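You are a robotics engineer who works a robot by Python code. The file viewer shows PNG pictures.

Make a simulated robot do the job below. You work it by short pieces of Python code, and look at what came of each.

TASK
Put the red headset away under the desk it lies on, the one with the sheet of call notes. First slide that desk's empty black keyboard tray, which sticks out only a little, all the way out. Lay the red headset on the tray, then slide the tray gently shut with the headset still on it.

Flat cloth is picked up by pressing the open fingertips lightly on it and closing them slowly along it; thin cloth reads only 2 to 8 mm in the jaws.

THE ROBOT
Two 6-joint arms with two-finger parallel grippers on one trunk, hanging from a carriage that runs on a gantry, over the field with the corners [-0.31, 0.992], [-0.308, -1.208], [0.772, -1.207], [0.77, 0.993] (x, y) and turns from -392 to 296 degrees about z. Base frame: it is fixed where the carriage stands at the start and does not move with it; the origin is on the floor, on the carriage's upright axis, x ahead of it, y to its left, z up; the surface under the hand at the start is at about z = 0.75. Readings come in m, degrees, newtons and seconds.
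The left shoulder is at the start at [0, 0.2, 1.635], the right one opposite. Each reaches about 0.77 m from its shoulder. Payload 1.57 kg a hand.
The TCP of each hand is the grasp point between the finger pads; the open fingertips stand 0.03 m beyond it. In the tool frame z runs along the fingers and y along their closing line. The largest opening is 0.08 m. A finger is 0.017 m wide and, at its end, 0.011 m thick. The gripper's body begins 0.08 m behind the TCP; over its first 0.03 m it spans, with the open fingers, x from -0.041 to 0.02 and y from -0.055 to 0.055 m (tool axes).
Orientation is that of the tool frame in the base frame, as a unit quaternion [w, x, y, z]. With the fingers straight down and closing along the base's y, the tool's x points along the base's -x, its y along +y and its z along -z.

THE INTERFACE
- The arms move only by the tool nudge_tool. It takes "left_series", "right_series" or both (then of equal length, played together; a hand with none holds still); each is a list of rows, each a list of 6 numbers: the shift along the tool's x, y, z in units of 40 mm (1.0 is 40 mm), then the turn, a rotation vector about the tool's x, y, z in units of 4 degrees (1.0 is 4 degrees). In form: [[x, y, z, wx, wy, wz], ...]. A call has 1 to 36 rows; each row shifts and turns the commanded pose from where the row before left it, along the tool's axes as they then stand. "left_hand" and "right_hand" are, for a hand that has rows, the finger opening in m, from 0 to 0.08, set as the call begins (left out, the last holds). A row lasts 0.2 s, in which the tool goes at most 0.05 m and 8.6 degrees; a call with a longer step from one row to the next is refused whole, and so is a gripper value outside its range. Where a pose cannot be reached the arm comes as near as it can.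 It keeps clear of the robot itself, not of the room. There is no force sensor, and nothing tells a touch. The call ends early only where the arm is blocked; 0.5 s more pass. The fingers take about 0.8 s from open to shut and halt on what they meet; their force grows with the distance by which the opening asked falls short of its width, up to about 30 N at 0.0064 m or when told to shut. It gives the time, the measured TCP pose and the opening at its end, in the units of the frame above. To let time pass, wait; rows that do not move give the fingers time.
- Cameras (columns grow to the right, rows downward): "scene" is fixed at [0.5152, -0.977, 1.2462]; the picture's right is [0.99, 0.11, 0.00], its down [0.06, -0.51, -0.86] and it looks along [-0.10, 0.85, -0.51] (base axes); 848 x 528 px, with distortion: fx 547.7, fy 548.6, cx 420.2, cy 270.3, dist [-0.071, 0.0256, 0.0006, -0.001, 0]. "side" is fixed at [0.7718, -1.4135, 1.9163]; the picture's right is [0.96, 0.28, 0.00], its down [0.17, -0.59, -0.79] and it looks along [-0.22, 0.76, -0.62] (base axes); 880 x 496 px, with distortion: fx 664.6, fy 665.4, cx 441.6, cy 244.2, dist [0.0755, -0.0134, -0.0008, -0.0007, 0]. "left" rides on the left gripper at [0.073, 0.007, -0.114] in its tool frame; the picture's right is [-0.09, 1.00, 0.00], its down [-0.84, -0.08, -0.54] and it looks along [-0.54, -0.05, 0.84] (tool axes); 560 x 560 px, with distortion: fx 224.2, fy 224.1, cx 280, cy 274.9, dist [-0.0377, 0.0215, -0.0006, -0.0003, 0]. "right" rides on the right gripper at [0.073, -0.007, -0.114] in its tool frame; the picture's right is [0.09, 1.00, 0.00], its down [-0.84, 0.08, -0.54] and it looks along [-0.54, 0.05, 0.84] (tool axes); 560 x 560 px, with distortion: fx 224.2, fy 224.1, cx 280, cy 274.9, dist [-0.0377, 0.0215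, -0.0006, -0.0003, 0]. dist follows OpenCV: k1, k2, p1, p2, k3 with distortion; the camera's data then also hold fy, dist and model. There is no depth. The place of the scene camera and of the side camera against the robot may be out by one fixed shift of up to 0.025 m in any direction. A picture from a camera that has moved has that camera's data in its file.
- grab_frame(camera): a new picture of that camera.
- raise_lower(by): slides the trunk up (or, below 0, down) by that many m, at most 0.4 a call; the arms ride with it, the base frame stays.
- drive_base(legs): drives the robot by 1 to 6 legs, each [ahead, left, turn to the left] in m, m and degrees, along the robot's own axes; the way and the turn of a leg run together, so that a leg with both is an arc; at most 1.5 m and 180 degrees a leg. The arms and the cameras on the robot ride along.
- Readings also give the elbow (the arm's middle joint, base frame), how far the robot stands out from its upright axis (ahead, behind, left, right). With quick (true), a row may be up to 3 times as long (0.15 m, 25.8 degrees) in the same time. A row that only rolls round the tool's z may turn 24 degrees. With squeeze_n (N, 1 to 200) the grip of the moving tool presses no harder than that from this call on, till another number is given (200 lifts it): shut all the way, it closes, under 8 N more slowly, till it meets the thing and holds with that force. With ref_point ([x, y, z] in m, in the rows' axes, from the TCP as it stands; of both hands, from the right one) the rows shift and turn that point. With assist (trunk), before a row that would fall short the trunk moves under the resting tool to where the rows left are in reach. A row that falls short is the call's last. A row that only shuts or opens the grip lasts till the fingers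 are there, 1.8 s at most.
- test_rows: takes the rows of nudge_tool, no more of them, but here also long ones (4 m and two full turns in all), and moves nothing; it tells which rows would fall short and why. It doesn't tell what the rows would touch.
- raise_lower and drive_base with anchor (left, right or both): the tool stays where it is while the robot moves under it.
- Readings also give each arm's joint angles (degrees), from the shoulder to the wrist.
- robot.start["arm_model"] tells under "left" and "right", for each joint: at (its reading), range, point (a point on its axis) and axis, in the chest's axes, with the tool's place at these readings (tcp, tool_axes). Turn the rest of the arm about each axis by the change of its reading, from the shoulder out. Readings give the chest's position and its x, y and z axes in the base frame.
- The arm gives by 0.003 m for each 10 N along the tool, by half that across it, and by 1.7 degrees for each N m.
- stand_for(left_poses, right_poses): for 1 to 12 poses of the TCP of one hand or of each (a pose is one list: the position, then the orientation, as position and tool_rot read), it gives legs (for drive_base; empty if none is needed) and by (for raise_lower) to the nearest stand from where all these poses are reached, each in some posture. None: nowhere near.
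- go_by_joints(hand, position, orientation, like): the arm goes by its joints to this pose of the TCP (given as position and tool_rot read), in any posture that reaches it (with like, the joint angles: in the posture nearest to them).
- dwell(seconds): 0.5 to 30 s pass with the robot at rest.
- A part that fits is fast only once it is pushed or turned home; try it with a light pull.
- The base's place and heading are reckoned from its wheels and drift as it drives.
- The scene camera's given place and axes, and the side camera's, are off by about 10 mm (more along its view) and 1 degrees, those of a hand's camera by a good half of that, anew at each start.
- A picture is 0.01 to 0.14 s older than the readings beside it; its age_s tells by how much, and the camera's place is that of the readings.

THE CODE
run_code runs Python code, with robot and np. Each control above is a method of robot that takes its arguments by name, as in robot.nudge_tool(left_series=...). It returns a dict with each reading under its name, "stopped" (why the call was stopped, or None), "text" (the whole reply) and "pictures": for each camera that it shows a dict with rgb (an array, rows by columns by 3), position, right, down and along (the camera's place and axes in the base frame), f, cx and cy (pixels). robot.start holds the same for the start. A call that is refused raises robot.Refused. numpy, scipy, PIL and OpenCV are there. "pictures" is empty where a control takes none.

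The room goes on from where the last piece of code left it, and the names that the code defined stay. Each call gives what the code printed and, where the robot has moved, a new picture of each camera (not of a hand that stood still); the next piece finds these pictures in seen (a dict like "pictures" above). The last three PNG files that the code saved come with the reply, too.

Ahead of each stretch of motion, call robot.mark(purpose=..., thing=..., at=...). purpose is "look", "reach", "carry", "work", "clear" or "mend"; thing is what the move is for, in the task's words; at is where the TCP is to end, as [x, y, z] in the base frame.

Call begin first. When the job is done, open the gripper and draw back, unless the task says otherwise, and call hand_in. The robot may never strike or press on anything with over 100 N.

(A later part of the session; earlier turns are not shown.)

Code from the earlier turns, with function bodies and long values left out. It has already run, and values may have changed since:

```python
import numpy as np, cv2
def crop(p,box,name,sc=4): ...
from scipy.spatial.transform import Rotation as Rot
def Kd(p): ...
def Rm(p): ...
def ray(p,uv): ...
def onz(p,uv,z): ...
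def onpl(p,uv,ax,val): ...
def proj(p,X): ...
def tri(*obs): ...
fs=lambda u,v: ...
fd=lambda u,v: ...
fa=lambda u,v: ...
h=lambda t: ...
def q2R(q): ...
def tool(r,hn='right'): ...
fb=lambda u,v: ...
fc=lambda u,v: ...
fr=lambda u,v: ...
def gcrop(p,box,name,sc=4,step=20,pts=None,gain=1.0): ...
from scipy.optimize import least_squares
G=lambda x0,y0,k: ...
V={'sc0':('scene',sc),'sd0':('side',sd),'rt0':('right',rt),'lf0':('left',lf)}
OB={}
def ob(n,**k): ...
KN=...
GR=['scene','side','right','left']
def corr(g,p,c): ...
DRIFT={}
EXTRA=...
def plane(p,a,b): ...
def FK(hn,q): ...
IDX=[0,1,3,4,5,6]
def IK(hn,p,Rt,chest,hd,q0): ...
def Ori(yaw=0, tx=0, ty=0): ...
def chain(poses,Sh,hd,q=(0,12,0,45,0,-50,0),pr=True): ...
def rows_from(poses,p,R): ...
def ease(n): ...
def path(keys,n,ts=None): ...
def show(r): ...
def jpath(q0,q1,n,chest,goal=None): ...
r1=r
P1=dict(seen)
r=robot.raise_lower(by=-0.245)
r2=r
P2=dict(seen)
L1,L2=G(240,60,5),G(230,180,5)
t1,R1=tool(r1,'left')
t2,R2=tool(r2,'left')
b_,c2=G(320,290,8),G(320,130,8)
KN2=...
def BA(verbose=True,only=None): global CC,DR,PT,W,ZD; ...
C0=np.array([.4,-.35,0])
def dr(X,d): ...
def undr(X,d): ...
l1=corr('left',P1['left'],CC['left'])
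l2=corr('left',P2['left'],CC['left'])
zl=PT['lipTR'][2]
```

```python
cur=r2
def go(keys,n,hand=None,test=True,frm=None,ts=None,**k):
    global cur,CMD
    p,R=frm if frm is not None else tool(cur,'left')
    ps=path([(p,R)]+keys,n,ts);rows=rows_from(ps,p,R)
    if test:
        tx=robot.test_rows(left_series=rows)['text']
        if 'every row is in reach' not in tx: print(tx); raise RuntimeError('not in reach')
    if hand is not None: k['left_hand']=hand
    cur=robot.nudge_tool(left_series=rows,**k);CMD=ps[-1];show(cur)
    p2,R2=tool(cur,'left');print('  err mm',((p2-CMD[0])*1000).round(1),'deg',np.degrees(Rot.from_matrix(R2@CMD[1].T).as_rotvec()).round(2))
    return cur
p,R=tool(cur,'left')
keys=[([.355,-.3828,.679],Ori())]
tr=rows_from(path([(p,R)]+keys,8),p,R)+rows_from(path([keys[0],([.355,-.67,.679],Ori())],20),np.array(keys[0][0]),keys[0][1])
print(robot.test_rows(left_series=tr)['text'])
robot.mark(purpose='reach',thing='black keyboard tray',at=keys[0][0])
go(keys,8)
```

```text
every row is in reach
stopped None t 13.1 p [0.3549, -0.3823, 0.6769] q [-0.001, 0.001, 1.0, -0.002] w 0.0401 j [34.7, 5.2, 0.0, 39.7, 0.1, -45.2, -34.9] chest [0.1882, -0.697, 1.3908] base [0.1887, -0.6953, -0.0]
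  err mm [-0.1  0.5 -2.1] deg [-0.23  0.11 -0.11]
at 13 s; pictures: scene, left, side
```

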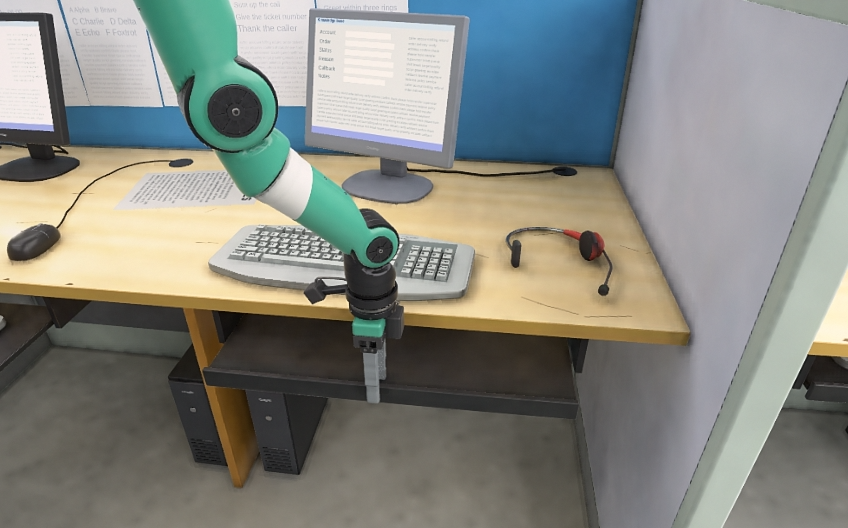

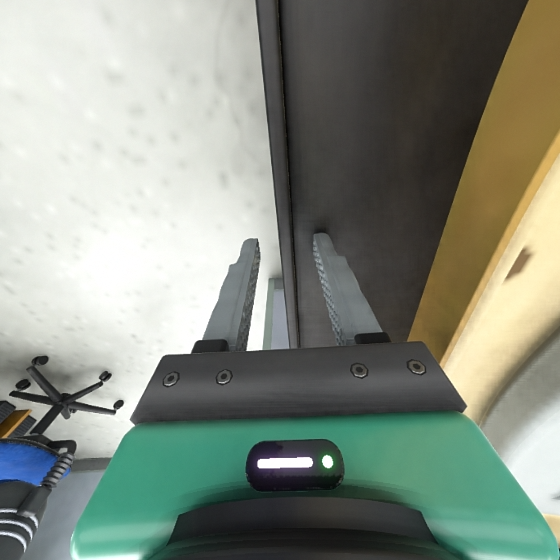

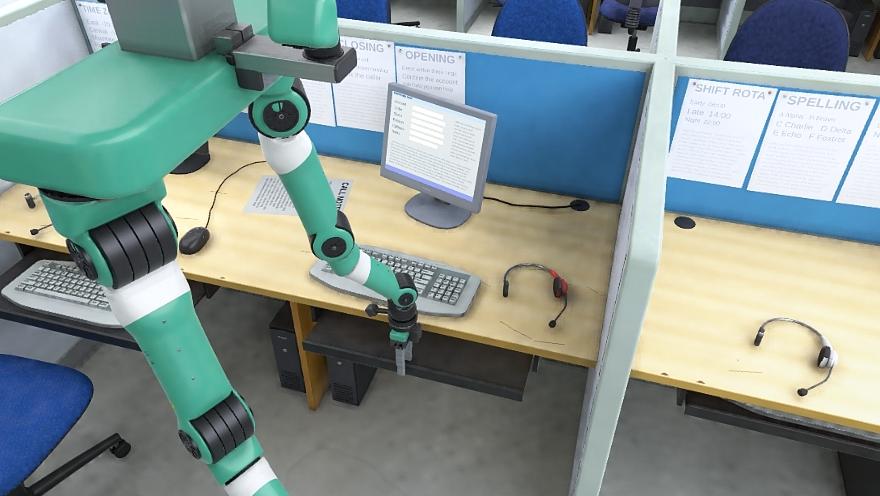

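```python
P3=dict(seen)
robot.mark(purpose='reach',thing='black keyboard tray',at=[.355,-.3826,.678])
cur=robot.nudge_tool(left_series=[[0,-.0075,-.025,0,0,0]]+[[0]*6]*4,left_hand=0.0,squeeze_n=15);show(cur)
```

```text
stopped None t 14.7 p [0.3551, -0.382, 0.6798] q [-0.001, 0.0, 1.0, -0.002] w 0.0097 j [34.7, 4.5, 0.0, 41.4, 0.1, -46.0, -34.7] chest [0.1882, -0.6969, 1.3908] base [0.1887, -0.6952, -0.0]
at 15 s; pictures: scene, left, side
```

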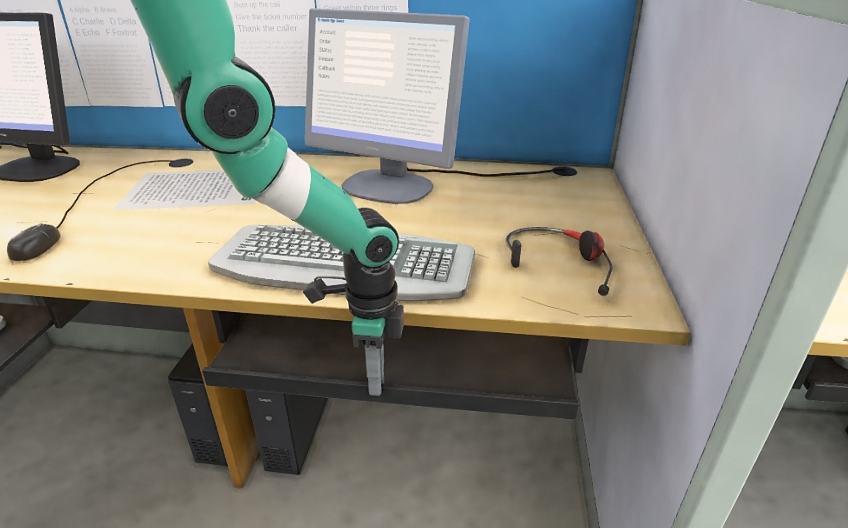

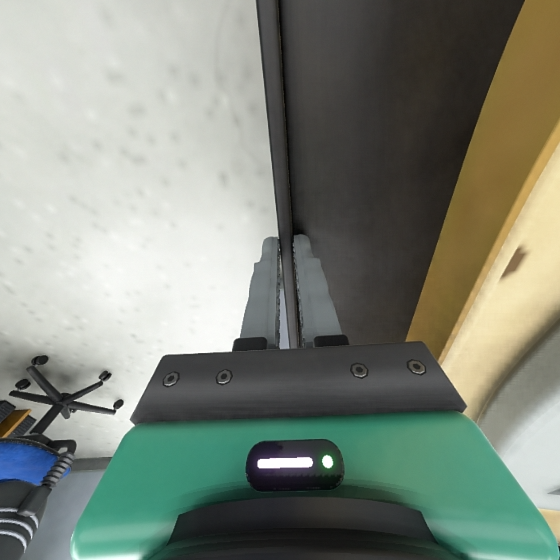

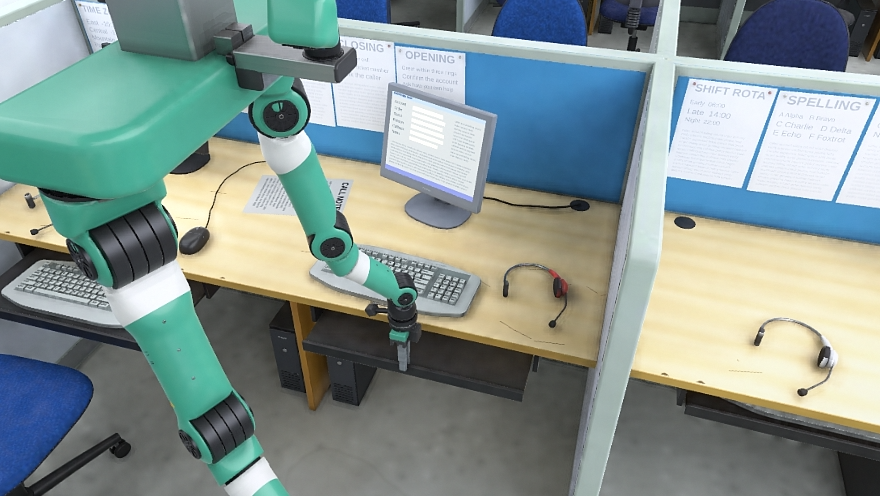

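```python
P4=dict(seen)
CMD=tool(cur,'left')
def slide(dv,n,hand=None,**k):
    return go([(CMD[0]+np.array(dv),CMD[1])],n,frm=CMD,hand=hand,**k)
robot.mark(purpose='work',thing='black keyboard tray',at=[.355,-.56,.679])
slide([0,-.105,0],12)
```

```text
stopped None t 17.7 p [0.3549, -0.4867, 0.6792] q [0.0, 0.0, 1.0, 0.0] w 0.0096 j [3.4, -3.5, 0.0, 51.3, -0.1, -47.8, -3.2] chest [0.1883, -0.6965, 1.3908] base [0.1887, -0.6953, -0.0]
  err mm [-0.2  0.3 -0.6] deg [ 0.23 -0.11  0.  ]
at 18 s; pictures: scene, left, side
```

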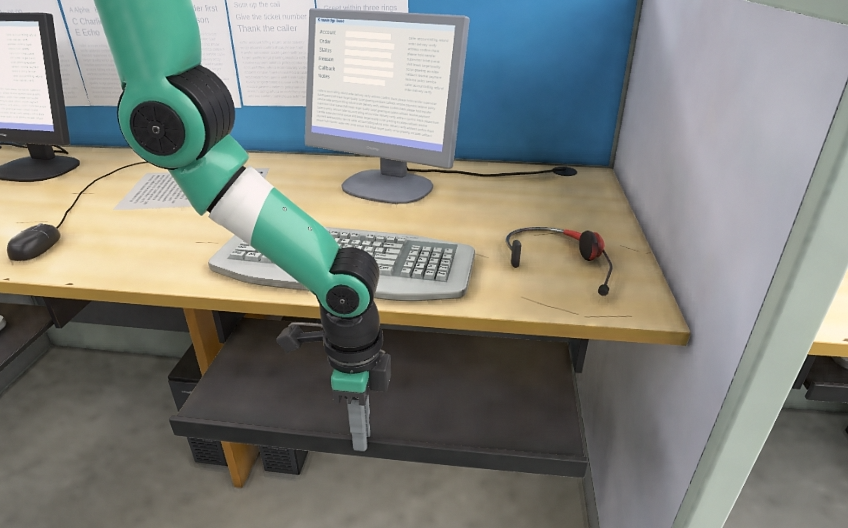

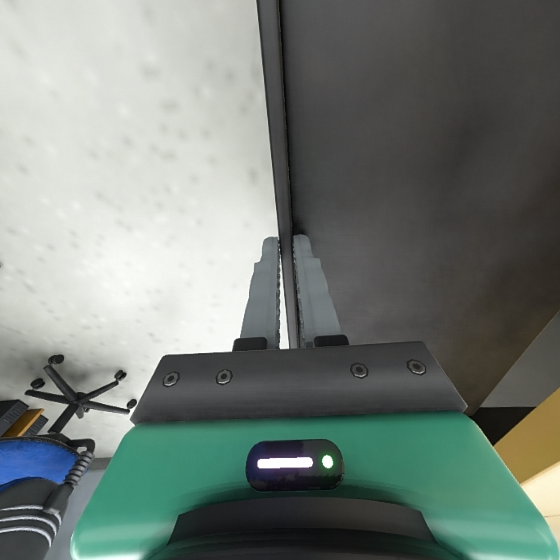

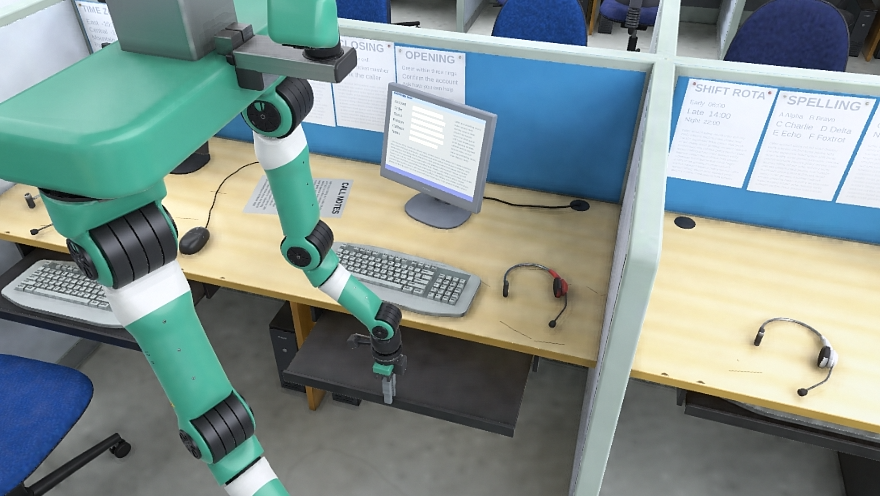

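```python
P5=dict(seen)
gcrop(P5['scene'],(160,290,620,490),'a.png',3,gain=2.2)
gcrop(P5['left'],(360,150,560,520),'b.png',4,gain=2)
l5=corr('left',P5['left'],CC['left'])
print([onz(l5,uv,.647).round(3) for uv in[(559,20),(559,200),(559,310),(470,410)]])
print([onz(W['sc0'],uv,.647).round(3) for uv in[(250,316),(400,327),(560,338)]])
```

```text
[array([ 0.253, -0.348,  0.647]), array([ 0.339, -0.293,  0.647]), array([ 0.446, -0.232,  0.647]), array([ 0.636, -0.241,  0.647])]
[array([ 0.096, -0.232,  0.647]), array([ 0.368, -0.228,  0.647]), array([ 0.642, -0.224,  0.647])]
at 18 s; pictures: a.png, b.png
```

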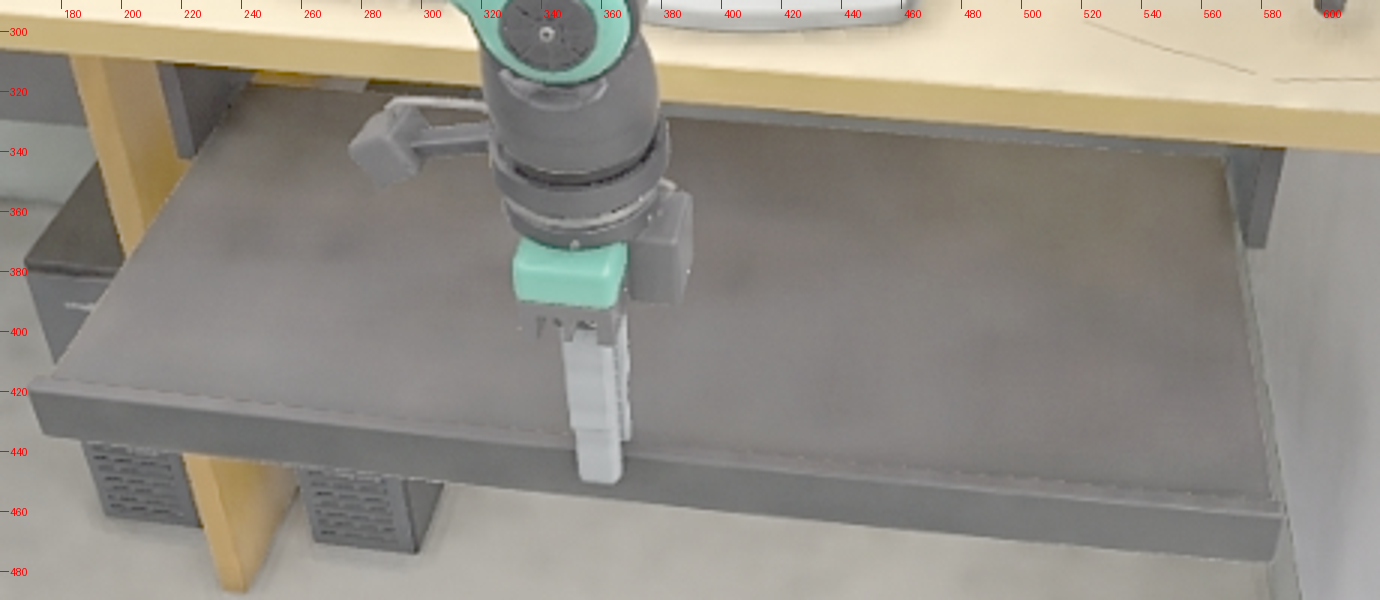

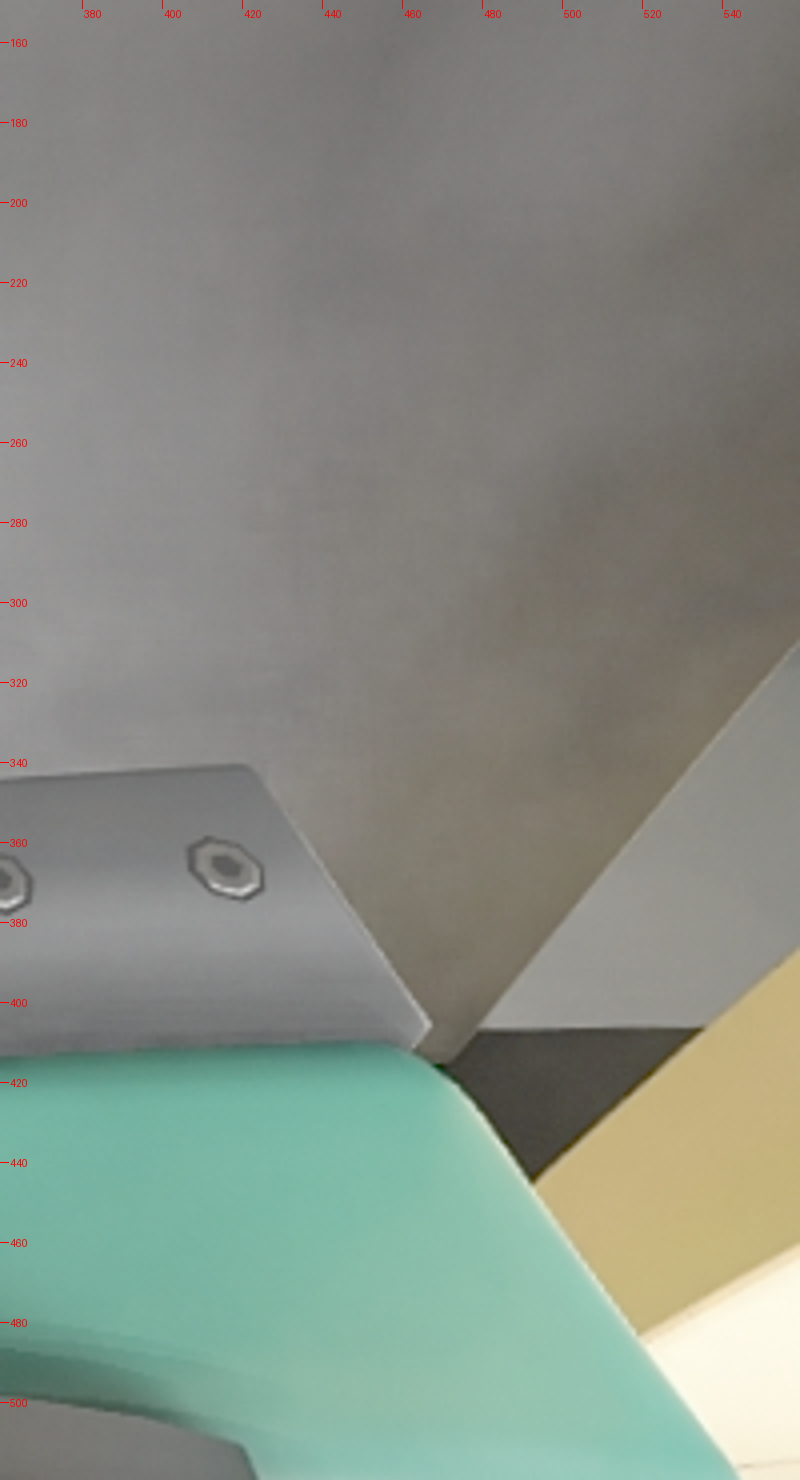

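```python
robot.mark(purpose='work',thing='black keyboard tray',at=[.355,-.54,.679])
for i in range(8):
    slide([0,-.011,0],2,test=False)
    lag=cur['left_position'][1]-CMD[0][1]
    if cur['stopped'] or lag>.0022 or abs(cur['left_grip_width']-.0096)>.001: break
```

```text
stopped None t 18.4 p [0.3553, -0.4976, 0.6792] q [0.0, 0.0, 1.0, 0.0] w 0.0096 j [-0.3, -3.6, 0.0, 51.4, -0.1, -47.8, 0.5] chest [0.1883, -0.6965, 1.3908] base [0.1887, -0.6953, -0.0]
  err mm [ 0.2  0.4 -0.6] deg [ 0.23 -0.11  0.  ]
stopped None t 19.3 p [0.3551, -0.5081, 0.6799] q [0.0, 0.0, 1.0, 0.0] w 0.0096 j [-4.3, -3.5, 0.0, 51.3, -0.1, -47.8, 4.5] chest [0.1883, -0.6966, 1.3908] base [0.1887, -0.6953, -0.0]
  err mm [0.  0.9 0.1] deg [ 0.23 -0.11  0.  ]
stopped None t 20.0 p [0.3551, -0.5193, 0.6791] q [0.0, 0.0, 1.0, 0.0] w 0.0096 j [-7.8, -3.2, 0.0, 51.0, -0.1, -47.8, 8.0] chest [0.1883, -0.6966, 1.3908] base [0.1887, -0.6953, -0.0]
  err mm [ 0.   0.7 -0.7] deg [ 0.23 -0.11  0.  ]
stopped None t 20.9 p [0.3555, -0.5304, 0.6791] q [0.0, 0.0, 1.0, 0.0] w 0.0096 j [-11.8, -2.9, 0.0, 50.6, -0.1, -47.8, 11.9] chest [0.1883, -0.6966, 1.3908] base [0.1887, -0.6953, -0.0]
  err mm [ 0.4  0.6 -0.7] deg [ 0.23 -0.11  0.  ]
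stopped None t 21.7 p [0.3547, -0.5421, 0.6798] q [0.0, 0.0, 1.0, 0.0] w 0.0096 j [-15.3, -2.3, 0.0, 50.0, 0.0, -47.7, 15.5] chest [0.1883, -0.6965, 1.3908] base [0.1887, -0.6953, -0.0]
  err mm [-0.4 -0.1  0. ] deg [ 0.23 -0.11  0.  ]
stopped None t 22.5 p [0.3558, -0.5436, 0.6796] q [-0.001, 0.001, 1.0, 0.008] w 0.0096 j [-18.2, -1.8, 0.0, 49.2, -0.9, -47.7, 19.0] chest [0.1891, -0.6936, 1.3916] base [0.1888, -0.695, -0.0]
  err mm [ 0.7  9.4 -0.2] deg [ 1.15 -0.   -0.12]
at 22 s; pictures: scene, right, left, side
```

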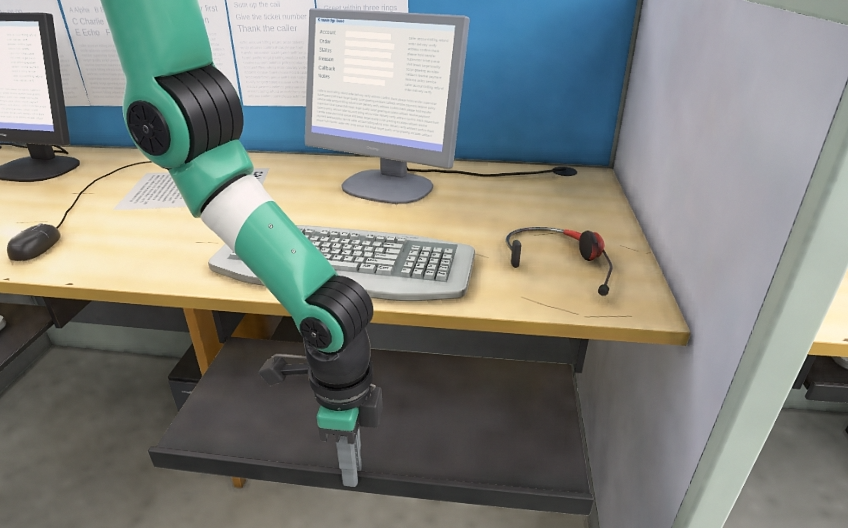

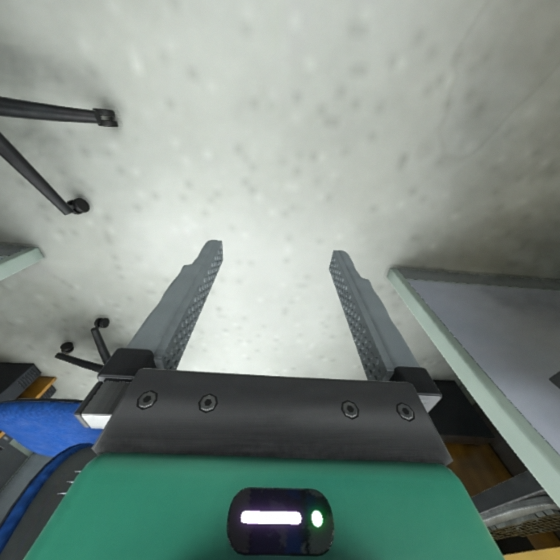

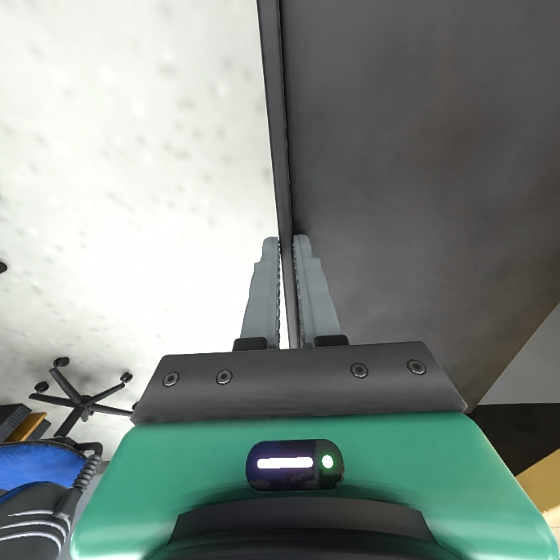

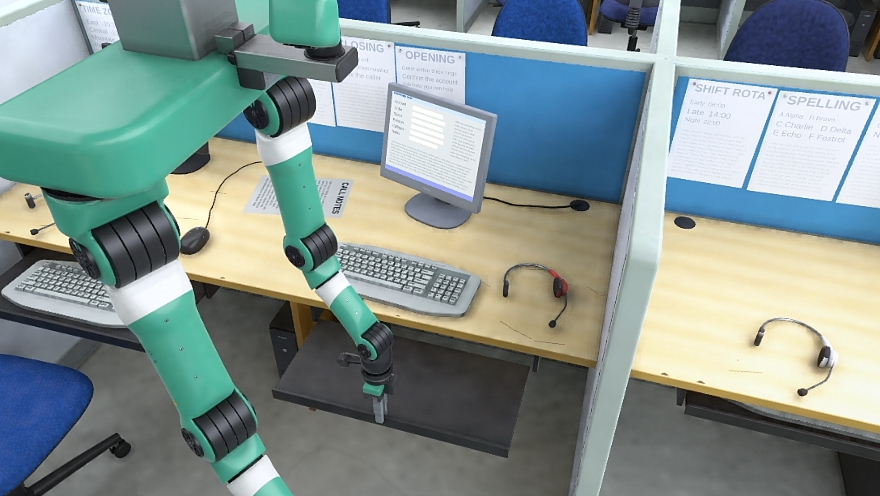

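```python
P6=dict(seen)
robot.mark(purpose='clear',thing='black keyboard tray',at=[.355,-.545,.76])
slide([0,.008,0],3,hand=.04,test=False)
r=robot.raise_lower(by=0.08);cur=r;show(r)
def margin(q):
    return min(55+q[5],q[3]-25,100-abs(q[0]),160-abs(q[4]),168-abs(q[6]))
for Sx,Sy in[(.56,-.40),(.58,-.42),(.6,-.38),(.58,-.36)]:
  for tx in(22,28):
    o=chain([([.69,-.124,z],Ori(107,tx)) for z in(.875,.787)],(Sx,Sy,1.47),0,q=(70,0,0,65,0,-50,40),pr=False)
    print(Sx,Sy,tx,[(q[IDX].round(0),round(e,1)) for q,e in o])
```

```text
stopped None t 23.5 p [0.3542, -0.5465, 0.6796] q [-0.002, 0.002, 1.0, -0.001] w 0.04 j [-16.3, -2.0, 0.0, 49.6, 0.2, -47.8, 16.1] chest [0.1872, -0.6963, 1.391] base [0.1887, -0.6953, -0.0]
  err mm [-0.9 -1.5 -0.2] deg [ 0.11  0.11 -0.23]
stopped None t 24.9 p [0.3539, -0.5477, 0.7595] q [-0.002, 0.002, 1.0, -0.001] w 0.04 j [-16.3, -2.2, 0.0, 50.1, 0.2, -48.1, 16.1] chest [0.1885, -0.6976, 1.4707] base [0.1888, -0.6953, -0.0]
0.56 -0.4 22 [(array([ 54.,  -4.,  77., -20., -55.,  61.]), np.float64(25.2)), (array([ 52.,  14.,  32., -31., -37.,  79.]), np.float64(0.0))]
0.56 -0.4 28 [(array([ 49.,  -5.,  77., -28., -55.,  69.]), np.float64(17.9)), (array([ 47.,  15.,  26., -46., -34.,  97.]), np.float64(0.0))]
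0.58 -0.42 22 [(array([ 59.,  -2.,  76., -19., -55.,  55.]), np.float64(20.3)), (array([ 58.,  16.,  29., -31., -33.,  74.]), np.float64(0.0))]
0.58 -0.42 28 [(array([ 55.,  -3.,  76., -26., -55.,  63.]), np.float64(11.2)), (array([ 54.,  17.,  23., -48., -30.,  93.]), np.float64(0.0))]
0.6 -0.38 22 [(array([ 59., -11.,  85., -19., -55.,  55.]), np.float64(20.6)), (array([ 57.,   3.,  49., -27., -40.,  69.]), np.float64(0.0))]
0.6 -0.38 28 [(array([ 54., -12.,  85., -26., -55.,  64.]), np.float64(12.3)), (array([ 52.,   2.,  45., -39., -37.,  84.]), np.float64(0.0))]
0.58 -0.36 22 [(array([ 52., -13.,  86., -20., -55.,  63.]), np.float64(26.0)), (array([ 49.,   2.,  50., -28., -43.,  77.]), np.float64(0.0))]
0.58 -0.36 28 [(array([ 47., -13.,  85., -28., -55.,  71.]), np.float64(20.0)), (array([ 44.,   2.,  46., -39., -41.,  92.]), np.float64(0.0))]
at 25 s; pictures: scene, right, left, side
```

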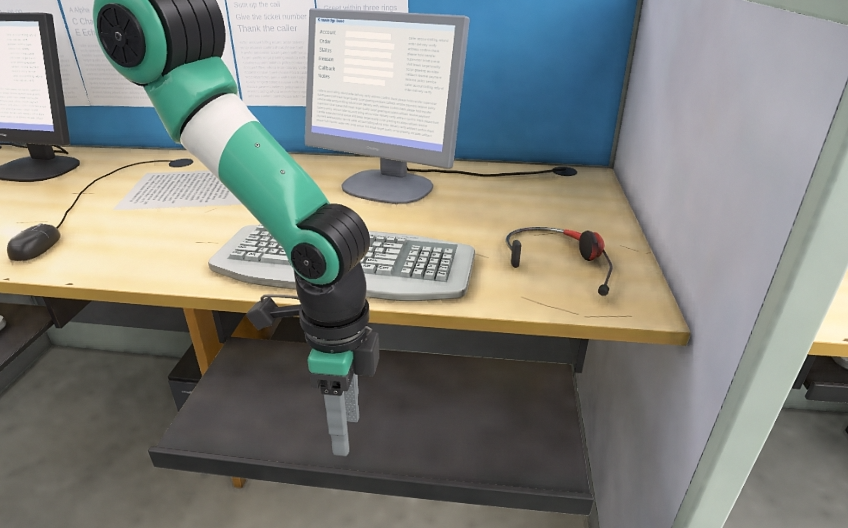

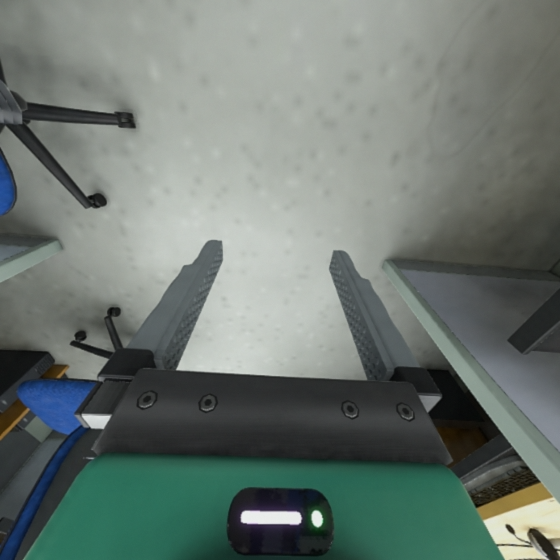

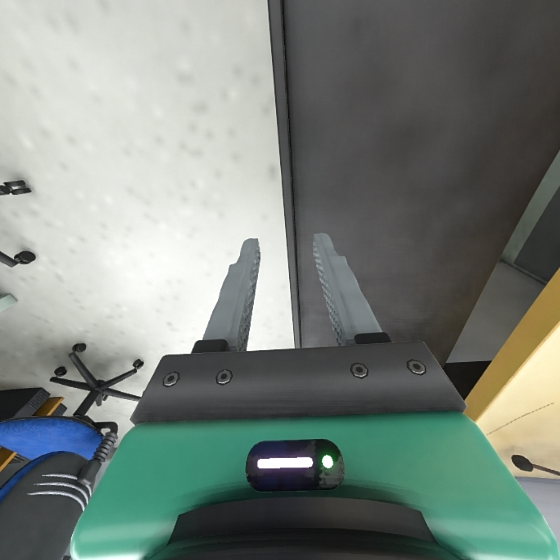

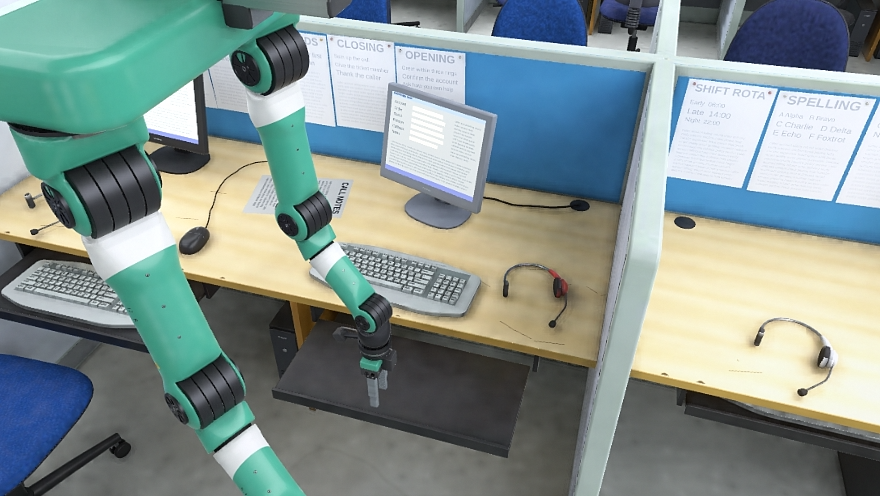

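```python
P7=dict(seen)
SB=np.array([.62,-.40,1.47])
for tx,z in[(32,.875),(34,.88),(22,.787),(25,.787),(22,.84),(25,.85)]:
    chain([([.69,-.124,z],Ori(107,tx))],SB,0,q=(70,0,0,65,0,-50,40))
chest=np.array(cur['chest position']);SA=chest+[0,.1996,0]
hov=(np.array([.69,-.124-.01,.88])-SB+SA,Ori(107,34))
q1,e,_=IK('left',hov[0],hov[1],chest,0,(70,0,0,65,0,-50,40));print(q1,e)
q0=np.array(cur['left_joint angles'])
n=14;ps=[]
for u in ease(n):
    w=np.full(7,u);w[[1,3,5]]=1-(1-u)**1.8
    a,b,_=FK('left',q0+(q1-q0)*w);ps.append((a+chest,b))
for a,b in ps: print(a.round(3),'tip',(a+b@[0,0,.03]).round(3),'cam',(a+b@[.085,0,-.114]).round(3))
p,R=tool(cur,'left');rows=rows_from(ps,p,R);ra=np.array(rows)
print(np.linalg.norm(ra[:,:3],axis=1).max()*.04,np.linalg.norm(ra[:,3:],axis=1).max()*4)
```

```text
[ 0.69  -0.124  0.875] [ 57. -10.  84. -30. -55.  63.] 0.1 elb [ 0.61 -0.42  1.17]
[ 0.69  -0.124  0.88 ] [ 56. -11.  85. -32. -55.  66.] 0.0 elb [ 0.6  -0.42  1.17]
[ 0.69  -0.124  0.787] [ 64.   4.  46. -25. -37.  61.] 0.0 elb [ 0.64 -0.35  1.17]
[ 0.69  -0.124  0.787] [ 62.   4.  45. -31. -35.  69.] 0.0 elb [ 0.64 -0.35  1.17]
[ 0.69  -0.124  0.84 ] [ 64.  -4.  73. -18. -54.  52.] 0.0 elb [ 0.62 -0.39  1.17]
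[ 0.69  -0.124  0.85 ] [ 62.  -6.  76. -22. -54.  55.] 0.0 elb [ 0.62 -0.4   1.17]
[ 54.10853855 -12.95738547   0.          85.69671355 -32.77989853
 -55.          67.72336206] 1.5362994633349452
[ 0.364 -0.536  0.764] tip [ 0.365 -0.536  0.734] cam [ 0.277 -0.543  0.876]
[ 0.375 -0.52   0.771] tip [ 0.377 -0.52   0.741] cam [ 0.285 -0.538  0.879]
[ 0.386 -0.5    0.779] tip [ 0.389 -0.498  0.749] cam [ 0.295 -0.53   0.884]
[ 0.395 -0.474  0.789] tip [ 0.399 -0.47   0.76 ] cam [ 0.305 -0.52   0.889]
[ 0.4   -0.443  0.801] tip [ 0.405 -0.438  0.771] cam [ 0.314 -0.506  0.895]
[ 0.4   -0.409  0.813] tip [ 0.404 -0.403  0.784] cam [ 0.321 -0.489  0.901]
[ 0.393 -0.375  0.826] tip [ 0.397 -0.366  0.798] cam [ 0.326 -0.471  0.907]
[ 0.38  -0.341  0.838] tip [ 0.383 -0.331  0.81 ] cam [ 0.328 -0.451  0.913]
[ 0.361 -0.311  0.85 ] tip [ 0.364 -0.299  0.822] cam [ 0.327 -0.431  0.918]
[ 0.339 -0.285  0.859] tip [ 0.34  -0.271  0.833] cam [ 0.323 -0.412  0.921]
[ 0.316 -0.265  0.867] tip [ 0.316 -0.25   0.841] cam [ 0.317 -0.395  0.924]
[ 0.294 -0.249  0.873] tip [ 0.292 -0.234  0.848] cam [ 0.31  -0.381  0.926]
[ 0.274 -0.239  0.877] tip [ 0.271 -0.223  0.852] cam [ 0.303 -0.369  0.927]
[ 0.258 -0.232  0.88 ] tip [ 0.253 -0.216  0.855] cam [ 0.297 -0.36   0.927]
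0.03803520303880419 10.345191318540412
at 25 s; pictures: none, as the robot has not moved
```

```python
hov=(np.array([.69,-.128,.875])-SB+SA,Ori(107,34))
q1,e,_=IK('left',hov[0],hov[1],chest,0,(70,0,0,65,0,-50,40));print(q1,e)
n=18;ps=[]
for u in ease(n):
    w=np.full(7,u);w[[1,3,5]]=1-(1-u)**1.8
    a,b,_=FK('left',q0+(q1-q0)*w);ps.append((a+chest,b))
rows=rows_from(ps,p,R)
tx=robot.test_rows(left_series=rows)['text'];print(tx)
assert 'every row is in reach' in tx
robot.mark(purpose='reach',thing='red headset',at=[.69,-.124,.787])
cur=robot.nudge_tool(left_series=rows,left_hand=.07);show(cur)
r8=cur;P8={'left':robot.grab_frame(camera='left')['pictures']['left']}
assert not cur['stopped'] and cur['left_position'][2]>.865
cur=robot.drive_base(legs=[[.43,.098,0]]);show(cur);r9=cur
```

```text
[ 54.87460485 -11.47042934   0.          83.33256639 -32.94656988
 -54.23710046  67.57325979] 1.2373945963269785e-12
every row is in reach
stopped None t 29.0 p [0.2599, -0.2243, 0.8759] q [-0.173, 0.768, -0.57, -0.236] w 0.0697 j [55.2, -11.5, 0.0, 83.6, -32.6, -54.4, 66.9] chest [0.1883, -0.6976, 1.4703] base [0.1887, -0.6953, -0.0]
stopped None t 31.8 p [0.6912, -0.128, 0.8751] q [-0.172, 0.767, -0.572, -0.235] w 0.0697 j [55.1, -11.3, 0.0, 83.4, -32.7, -54.4, 67.1] chest [0.6188, -0.5996, 1.4708] base [0.6155, -0.5995, -0.1]
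at 32 s; pictures: scene, right, left, side
```

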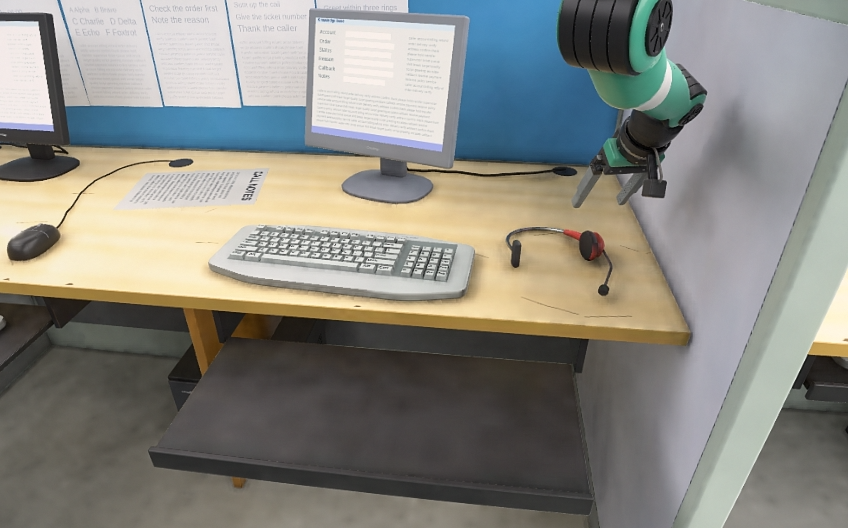

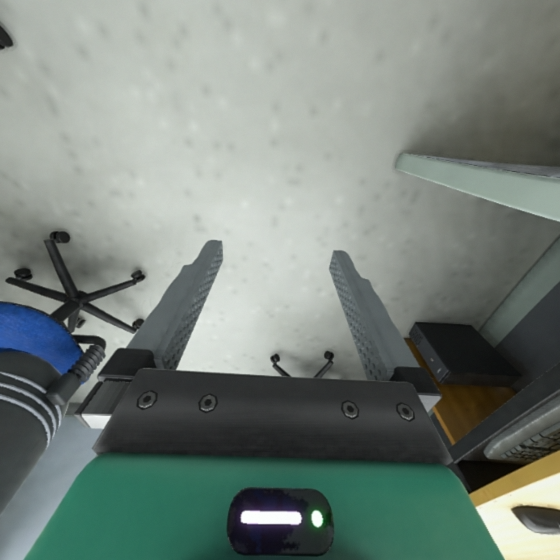

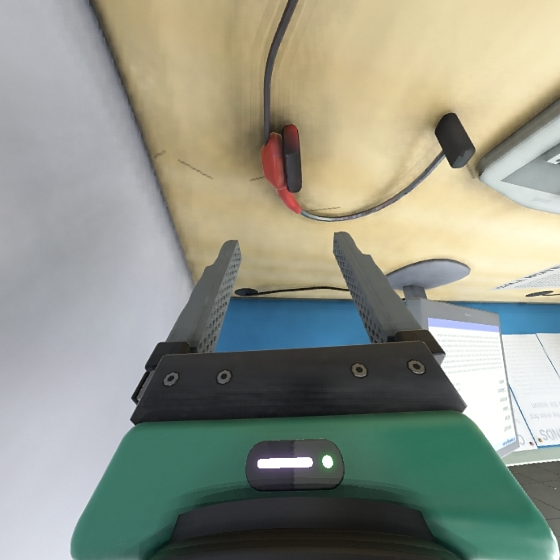

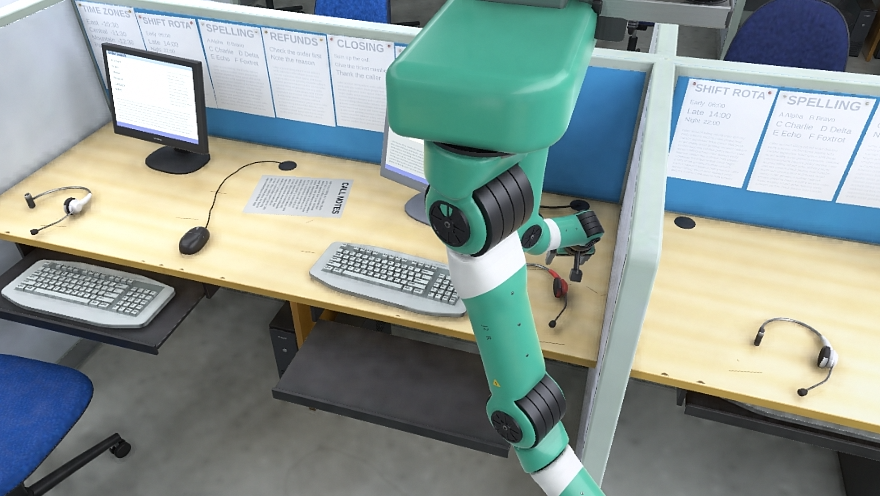

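```python
P9=dict(seen)
gcrop(P9['left'],(220,90,380,250),'a.png',8,step=10,gain=1.3)
gcrop(P9['left'],(360,80,560,350),'b.png',5,gain=1.2)
l9=corr('left',P9['left'],CC['left'])
for n in('tpad','redend','mic','d_grom2','monBR','kBR'): print(n,proj(l9,PT[n]).round(1))
print(proj(l9,[.69,-.124,.776]))
```

```text
tpad [[451.1 140.2]]
redend [[298.4 208.2]]
mic [[ 371.  -240.6]]
d_grom2 [[246.4 291.1]]
monBR [[428.2 316.3]]
kBR [[497.8 180.3]]
[[280.23561037 159.91347951]]
at 32 s; pictures: a.png, b.png
```

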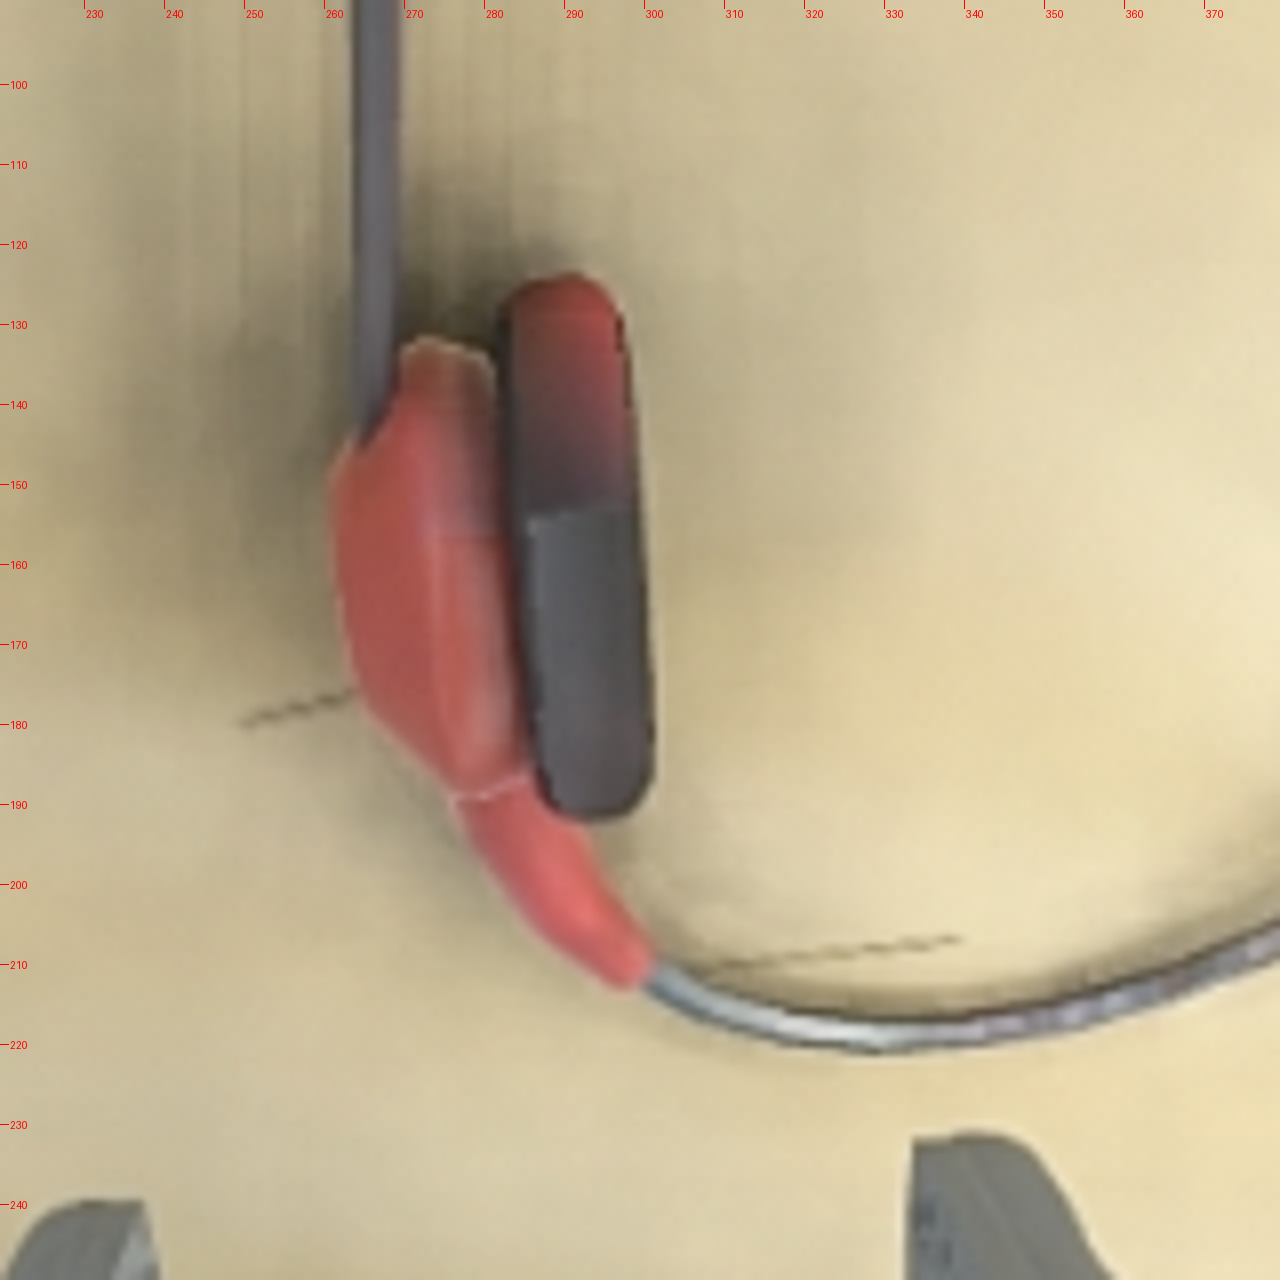

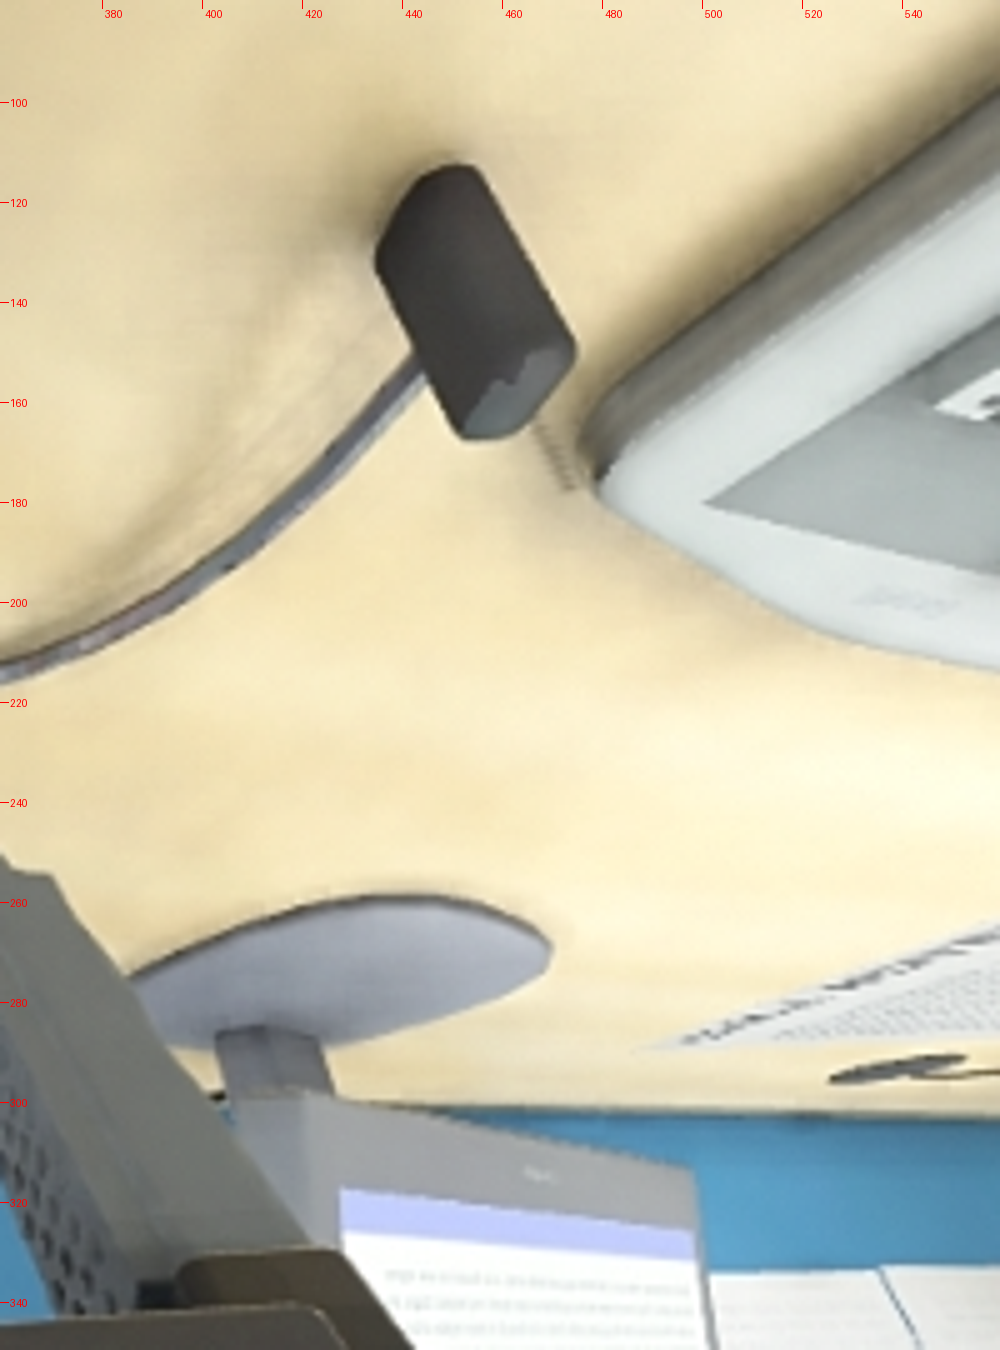

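```python
A9,B9=G(220,90,8),G(360,80,5)
V['lf9']=('left',P9['left']);DRIFT['lf9']='B'
ob('tpad',lf9=B9(476,301));ob('redend',lf9=A9(648,975));ob('kBR',lf9=B9(703,502));ob('monBR',lf9=B9(340,1188));ob('monBR2',lf9=B9(340,1232))
ob('d_grom2',lf9=(246,291.5));ob('d_grom1',lf9=B9(897,1069))
ob('d_scr5',lf9=A9(962,938),lf1=L1(1035,968),sc0=h(fa(385,272)))
ob('d_scr6',lf9=B9(572,490),lf1=L1(876,823),sc0=h(fa(112,406)),sd0=h(fd(838,226)))
BA(only=['lipTR','tpad','redend','mic','d_scr5','d_scr6'])
l9=corr('left',P9['left'],CC['left']);zc=ZD+.026
pts={n:onz(l9,A9(*uv),zc) for n,uv in dict(face_near=(622,320),face_far=(655,780),dome_near=(332,480),dome_far=(362,700),cush_near=(565,272),cush_far=(595,824),face_mid=(640,540),dome_mid=(342,590)).items()}
for n,v in pts.items(): print(n,v.round(4))
d=pts['face_far']-pts['face_near'];print('face dir',np.degrees(np.arctan2(d[1],d[0])))
d=pts['cush_far']-pts['cush_near'];print('cush dir',np.degrees(np.arctan2(d[1],d[0])),np.linalg.norm(d))
# cushion face from earlier view
l1w=W['lf1'];print('face ctr',tri((l1w,L1(810,1153)),(W['lf9'],A9(640,540)),(W['sc0'],h(fa(692,335)))))
print('band',[onz(l9,uv,ZD+.012).round(3) for uv in[(330,219),(380,206),(420,177),(442,153)]])
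```

```text
res sc0 d_scr6 [-2.1 -1.4]
res sd0 d_scr6 [-1.1 -0.7]
res lf1 key0 [ 1.  -0.7]
res lf2 redend [1.4 0.7]
res lf9 redend [-0.1 -2.1]
res lf9 d_scr6 [ -1.3 -24.5]
kn sc0 [-0.  -0.5]
kn sc0 [-0.2 -0. ]
kn sd0 [ 0.3 -0.2]
kn sd0 [-0.   0.3]
kn sd0 [-0.6  0.2]
kn sd0 [-0.4  0.2]
kn rt0 [0.6 0.3]
kn rt0 [-1.3  0.3]
kn sc0 [-0.1 -0.4]
kn sc0 [-0.5  0.1]
kn sc0 [0.5 0.3]
kn lf2 [0.7 0.8]
kn lf2 [-1.3  1.5]
scene [-0.0165 -0.0019 -0.021 ] [-0.32 -0.61 -0.52]
side [-0.0116 -0.0085 -0.0071] [-0.28 -0.06 -0.48]
right [ 0.0016 -0.0029 -0.0065] [-0.4   0.29 -0.07]
left [-0.0042  0.0056 -0.0111] [-0.35  0.17 -0.7 ]
zd 0.7497487209079859 cost 137.1338493052274 {'A': array([ 0.00182325, -0.00121332,  0.00069892]), 'B': array([0.00464782, 0.00047668, 0.002349  ])}
lipTR [ 0.6536 -0.3858  0.6555] [0.0015 0.0019 0.0012]
mic [ 0.69   -0.2496  0.7663] [0.0016 0.0047 0.0033]
redend [ 0.6508 -0.0468  0.7604] [0.0014 0.0023 0.0013]
tpad [ 0.5573 -0.1662  0.7736] [0.0012 0.0017 0.001 ]
d_scr5 [ 0.5961 -0.0469  0.749 ] [0.0014 0.0021 0.0013]
d_scr6 [ 0.5083 -0.1495  0.7554] [0.0013 0.0018 0.0015]
face_near [ 0.6833 -0.1521  0.7757]
face_far [ 0.6628 -0.0977  0.7757]
dome_near [ 0.7073 -0.1307  0.7757]
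dome_far [ 0.6999 -0.1035  0.7757]
cush_near [ 0.6897 -0.1554  0.7757]
cush_far [ 0.668  -0.0892  0.7757]
face_mid [ 0.6747 -0.1298  0.7757]
dome_mid [ 0.7044 -0.1179  0.7757]
face dir 110.62954006127156
cush dir 108.11228282406435 0.06956502858887395
face ctr (array([ 0.6777, -0.1269,  0.7762]), [0.0019, 0.0019, 0.0013])
band [array([ 0.604, -0.038,  0.762]), array([ 0.553, -0.072,  0.762]), array([ 0.539, -0.12 ,  0.762]), array([ 0.541, -0.148,  0.762])]
at 32 s; pictures: none, as the robot has not moved
```

```python
del OB['d_scr6']
BA(verbose=False);print(DR,ZD,CC['left'])
l9=corr('left',P9['left'],CC['left']);zc=ZD+.026
o,v1=ray(l9,A9(565,272));_,v2=ray(l9,A9(595,824));vb=(v1+v2)/np.linalg.norm(v1+v2)
cc=o+vb*(zc-o[2])/vb[2];rad=np.linalg.norm(cc-o)*np.sin(np.arccos(v1@v2)/2);print('cushion centre',cc.round(4),'radius',rad)
u=np.array([np.cos(np.radians(19)),np.sin(np.radians(19)),0])
f_=onz(l9,A9(640,540),zc);d_=onz(l9,A9(342,590),zc)
print((f_-cc)@u,(d_-cc)@u)
CUP=cc+u*(((f_-cc)@u+(d_-cc)@u)/2);print('cup',CUP)
Rg=Ori(109,22);pg=CUP-.0115*Rg[:,2];print(pg,'tip low',(pg+Rg@[.0085,0,.03]))
robot.mark(purpose='reach',thing='red headset',at=list(pg))
go([(pg+[0.002,-.006,.045],Ori(109,26)),(pg,Rg)],10)
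```

```text
{'A': array([ 0.00160937, -0.0012325 ,  0.00271652]), 'B': array([0.00249374, 0.00083945, 0.00092378])} 0.7492165789368644 [-0.00408069  0.00579687 -0.01155013 -0.00568241  0.00163582 -0.0105728 ]
cushion centre [ 0.6798 -0.1255  0.7752] radius 0.026264339936173848
-0.006370803717763883 0.025702679399820086
cup [ 0.6889415  -0.12239541  0.77521658]
[ 0.69034404 -0.12646869  0.78587919] tip low [ 0.68925107 -0.12329445  0.75487952]
stopped None t 34.2 p [0.6905, -0.1257, 0.7871] q [-0.112, 0.798, -0.571, -0.156] w 0.0697 j [63.5, 4.5, 0.0, 45.8, -26.5, -37.3, 65.1] chest [0.6193, -0.5995, 1.4708] base [0.6159, -0.5994, -0.1]
  err mm [0.2 0.8 1.2] deg [ 0.15  0.02 -0.18]
at 34 s; pictures: scene, left, side
```

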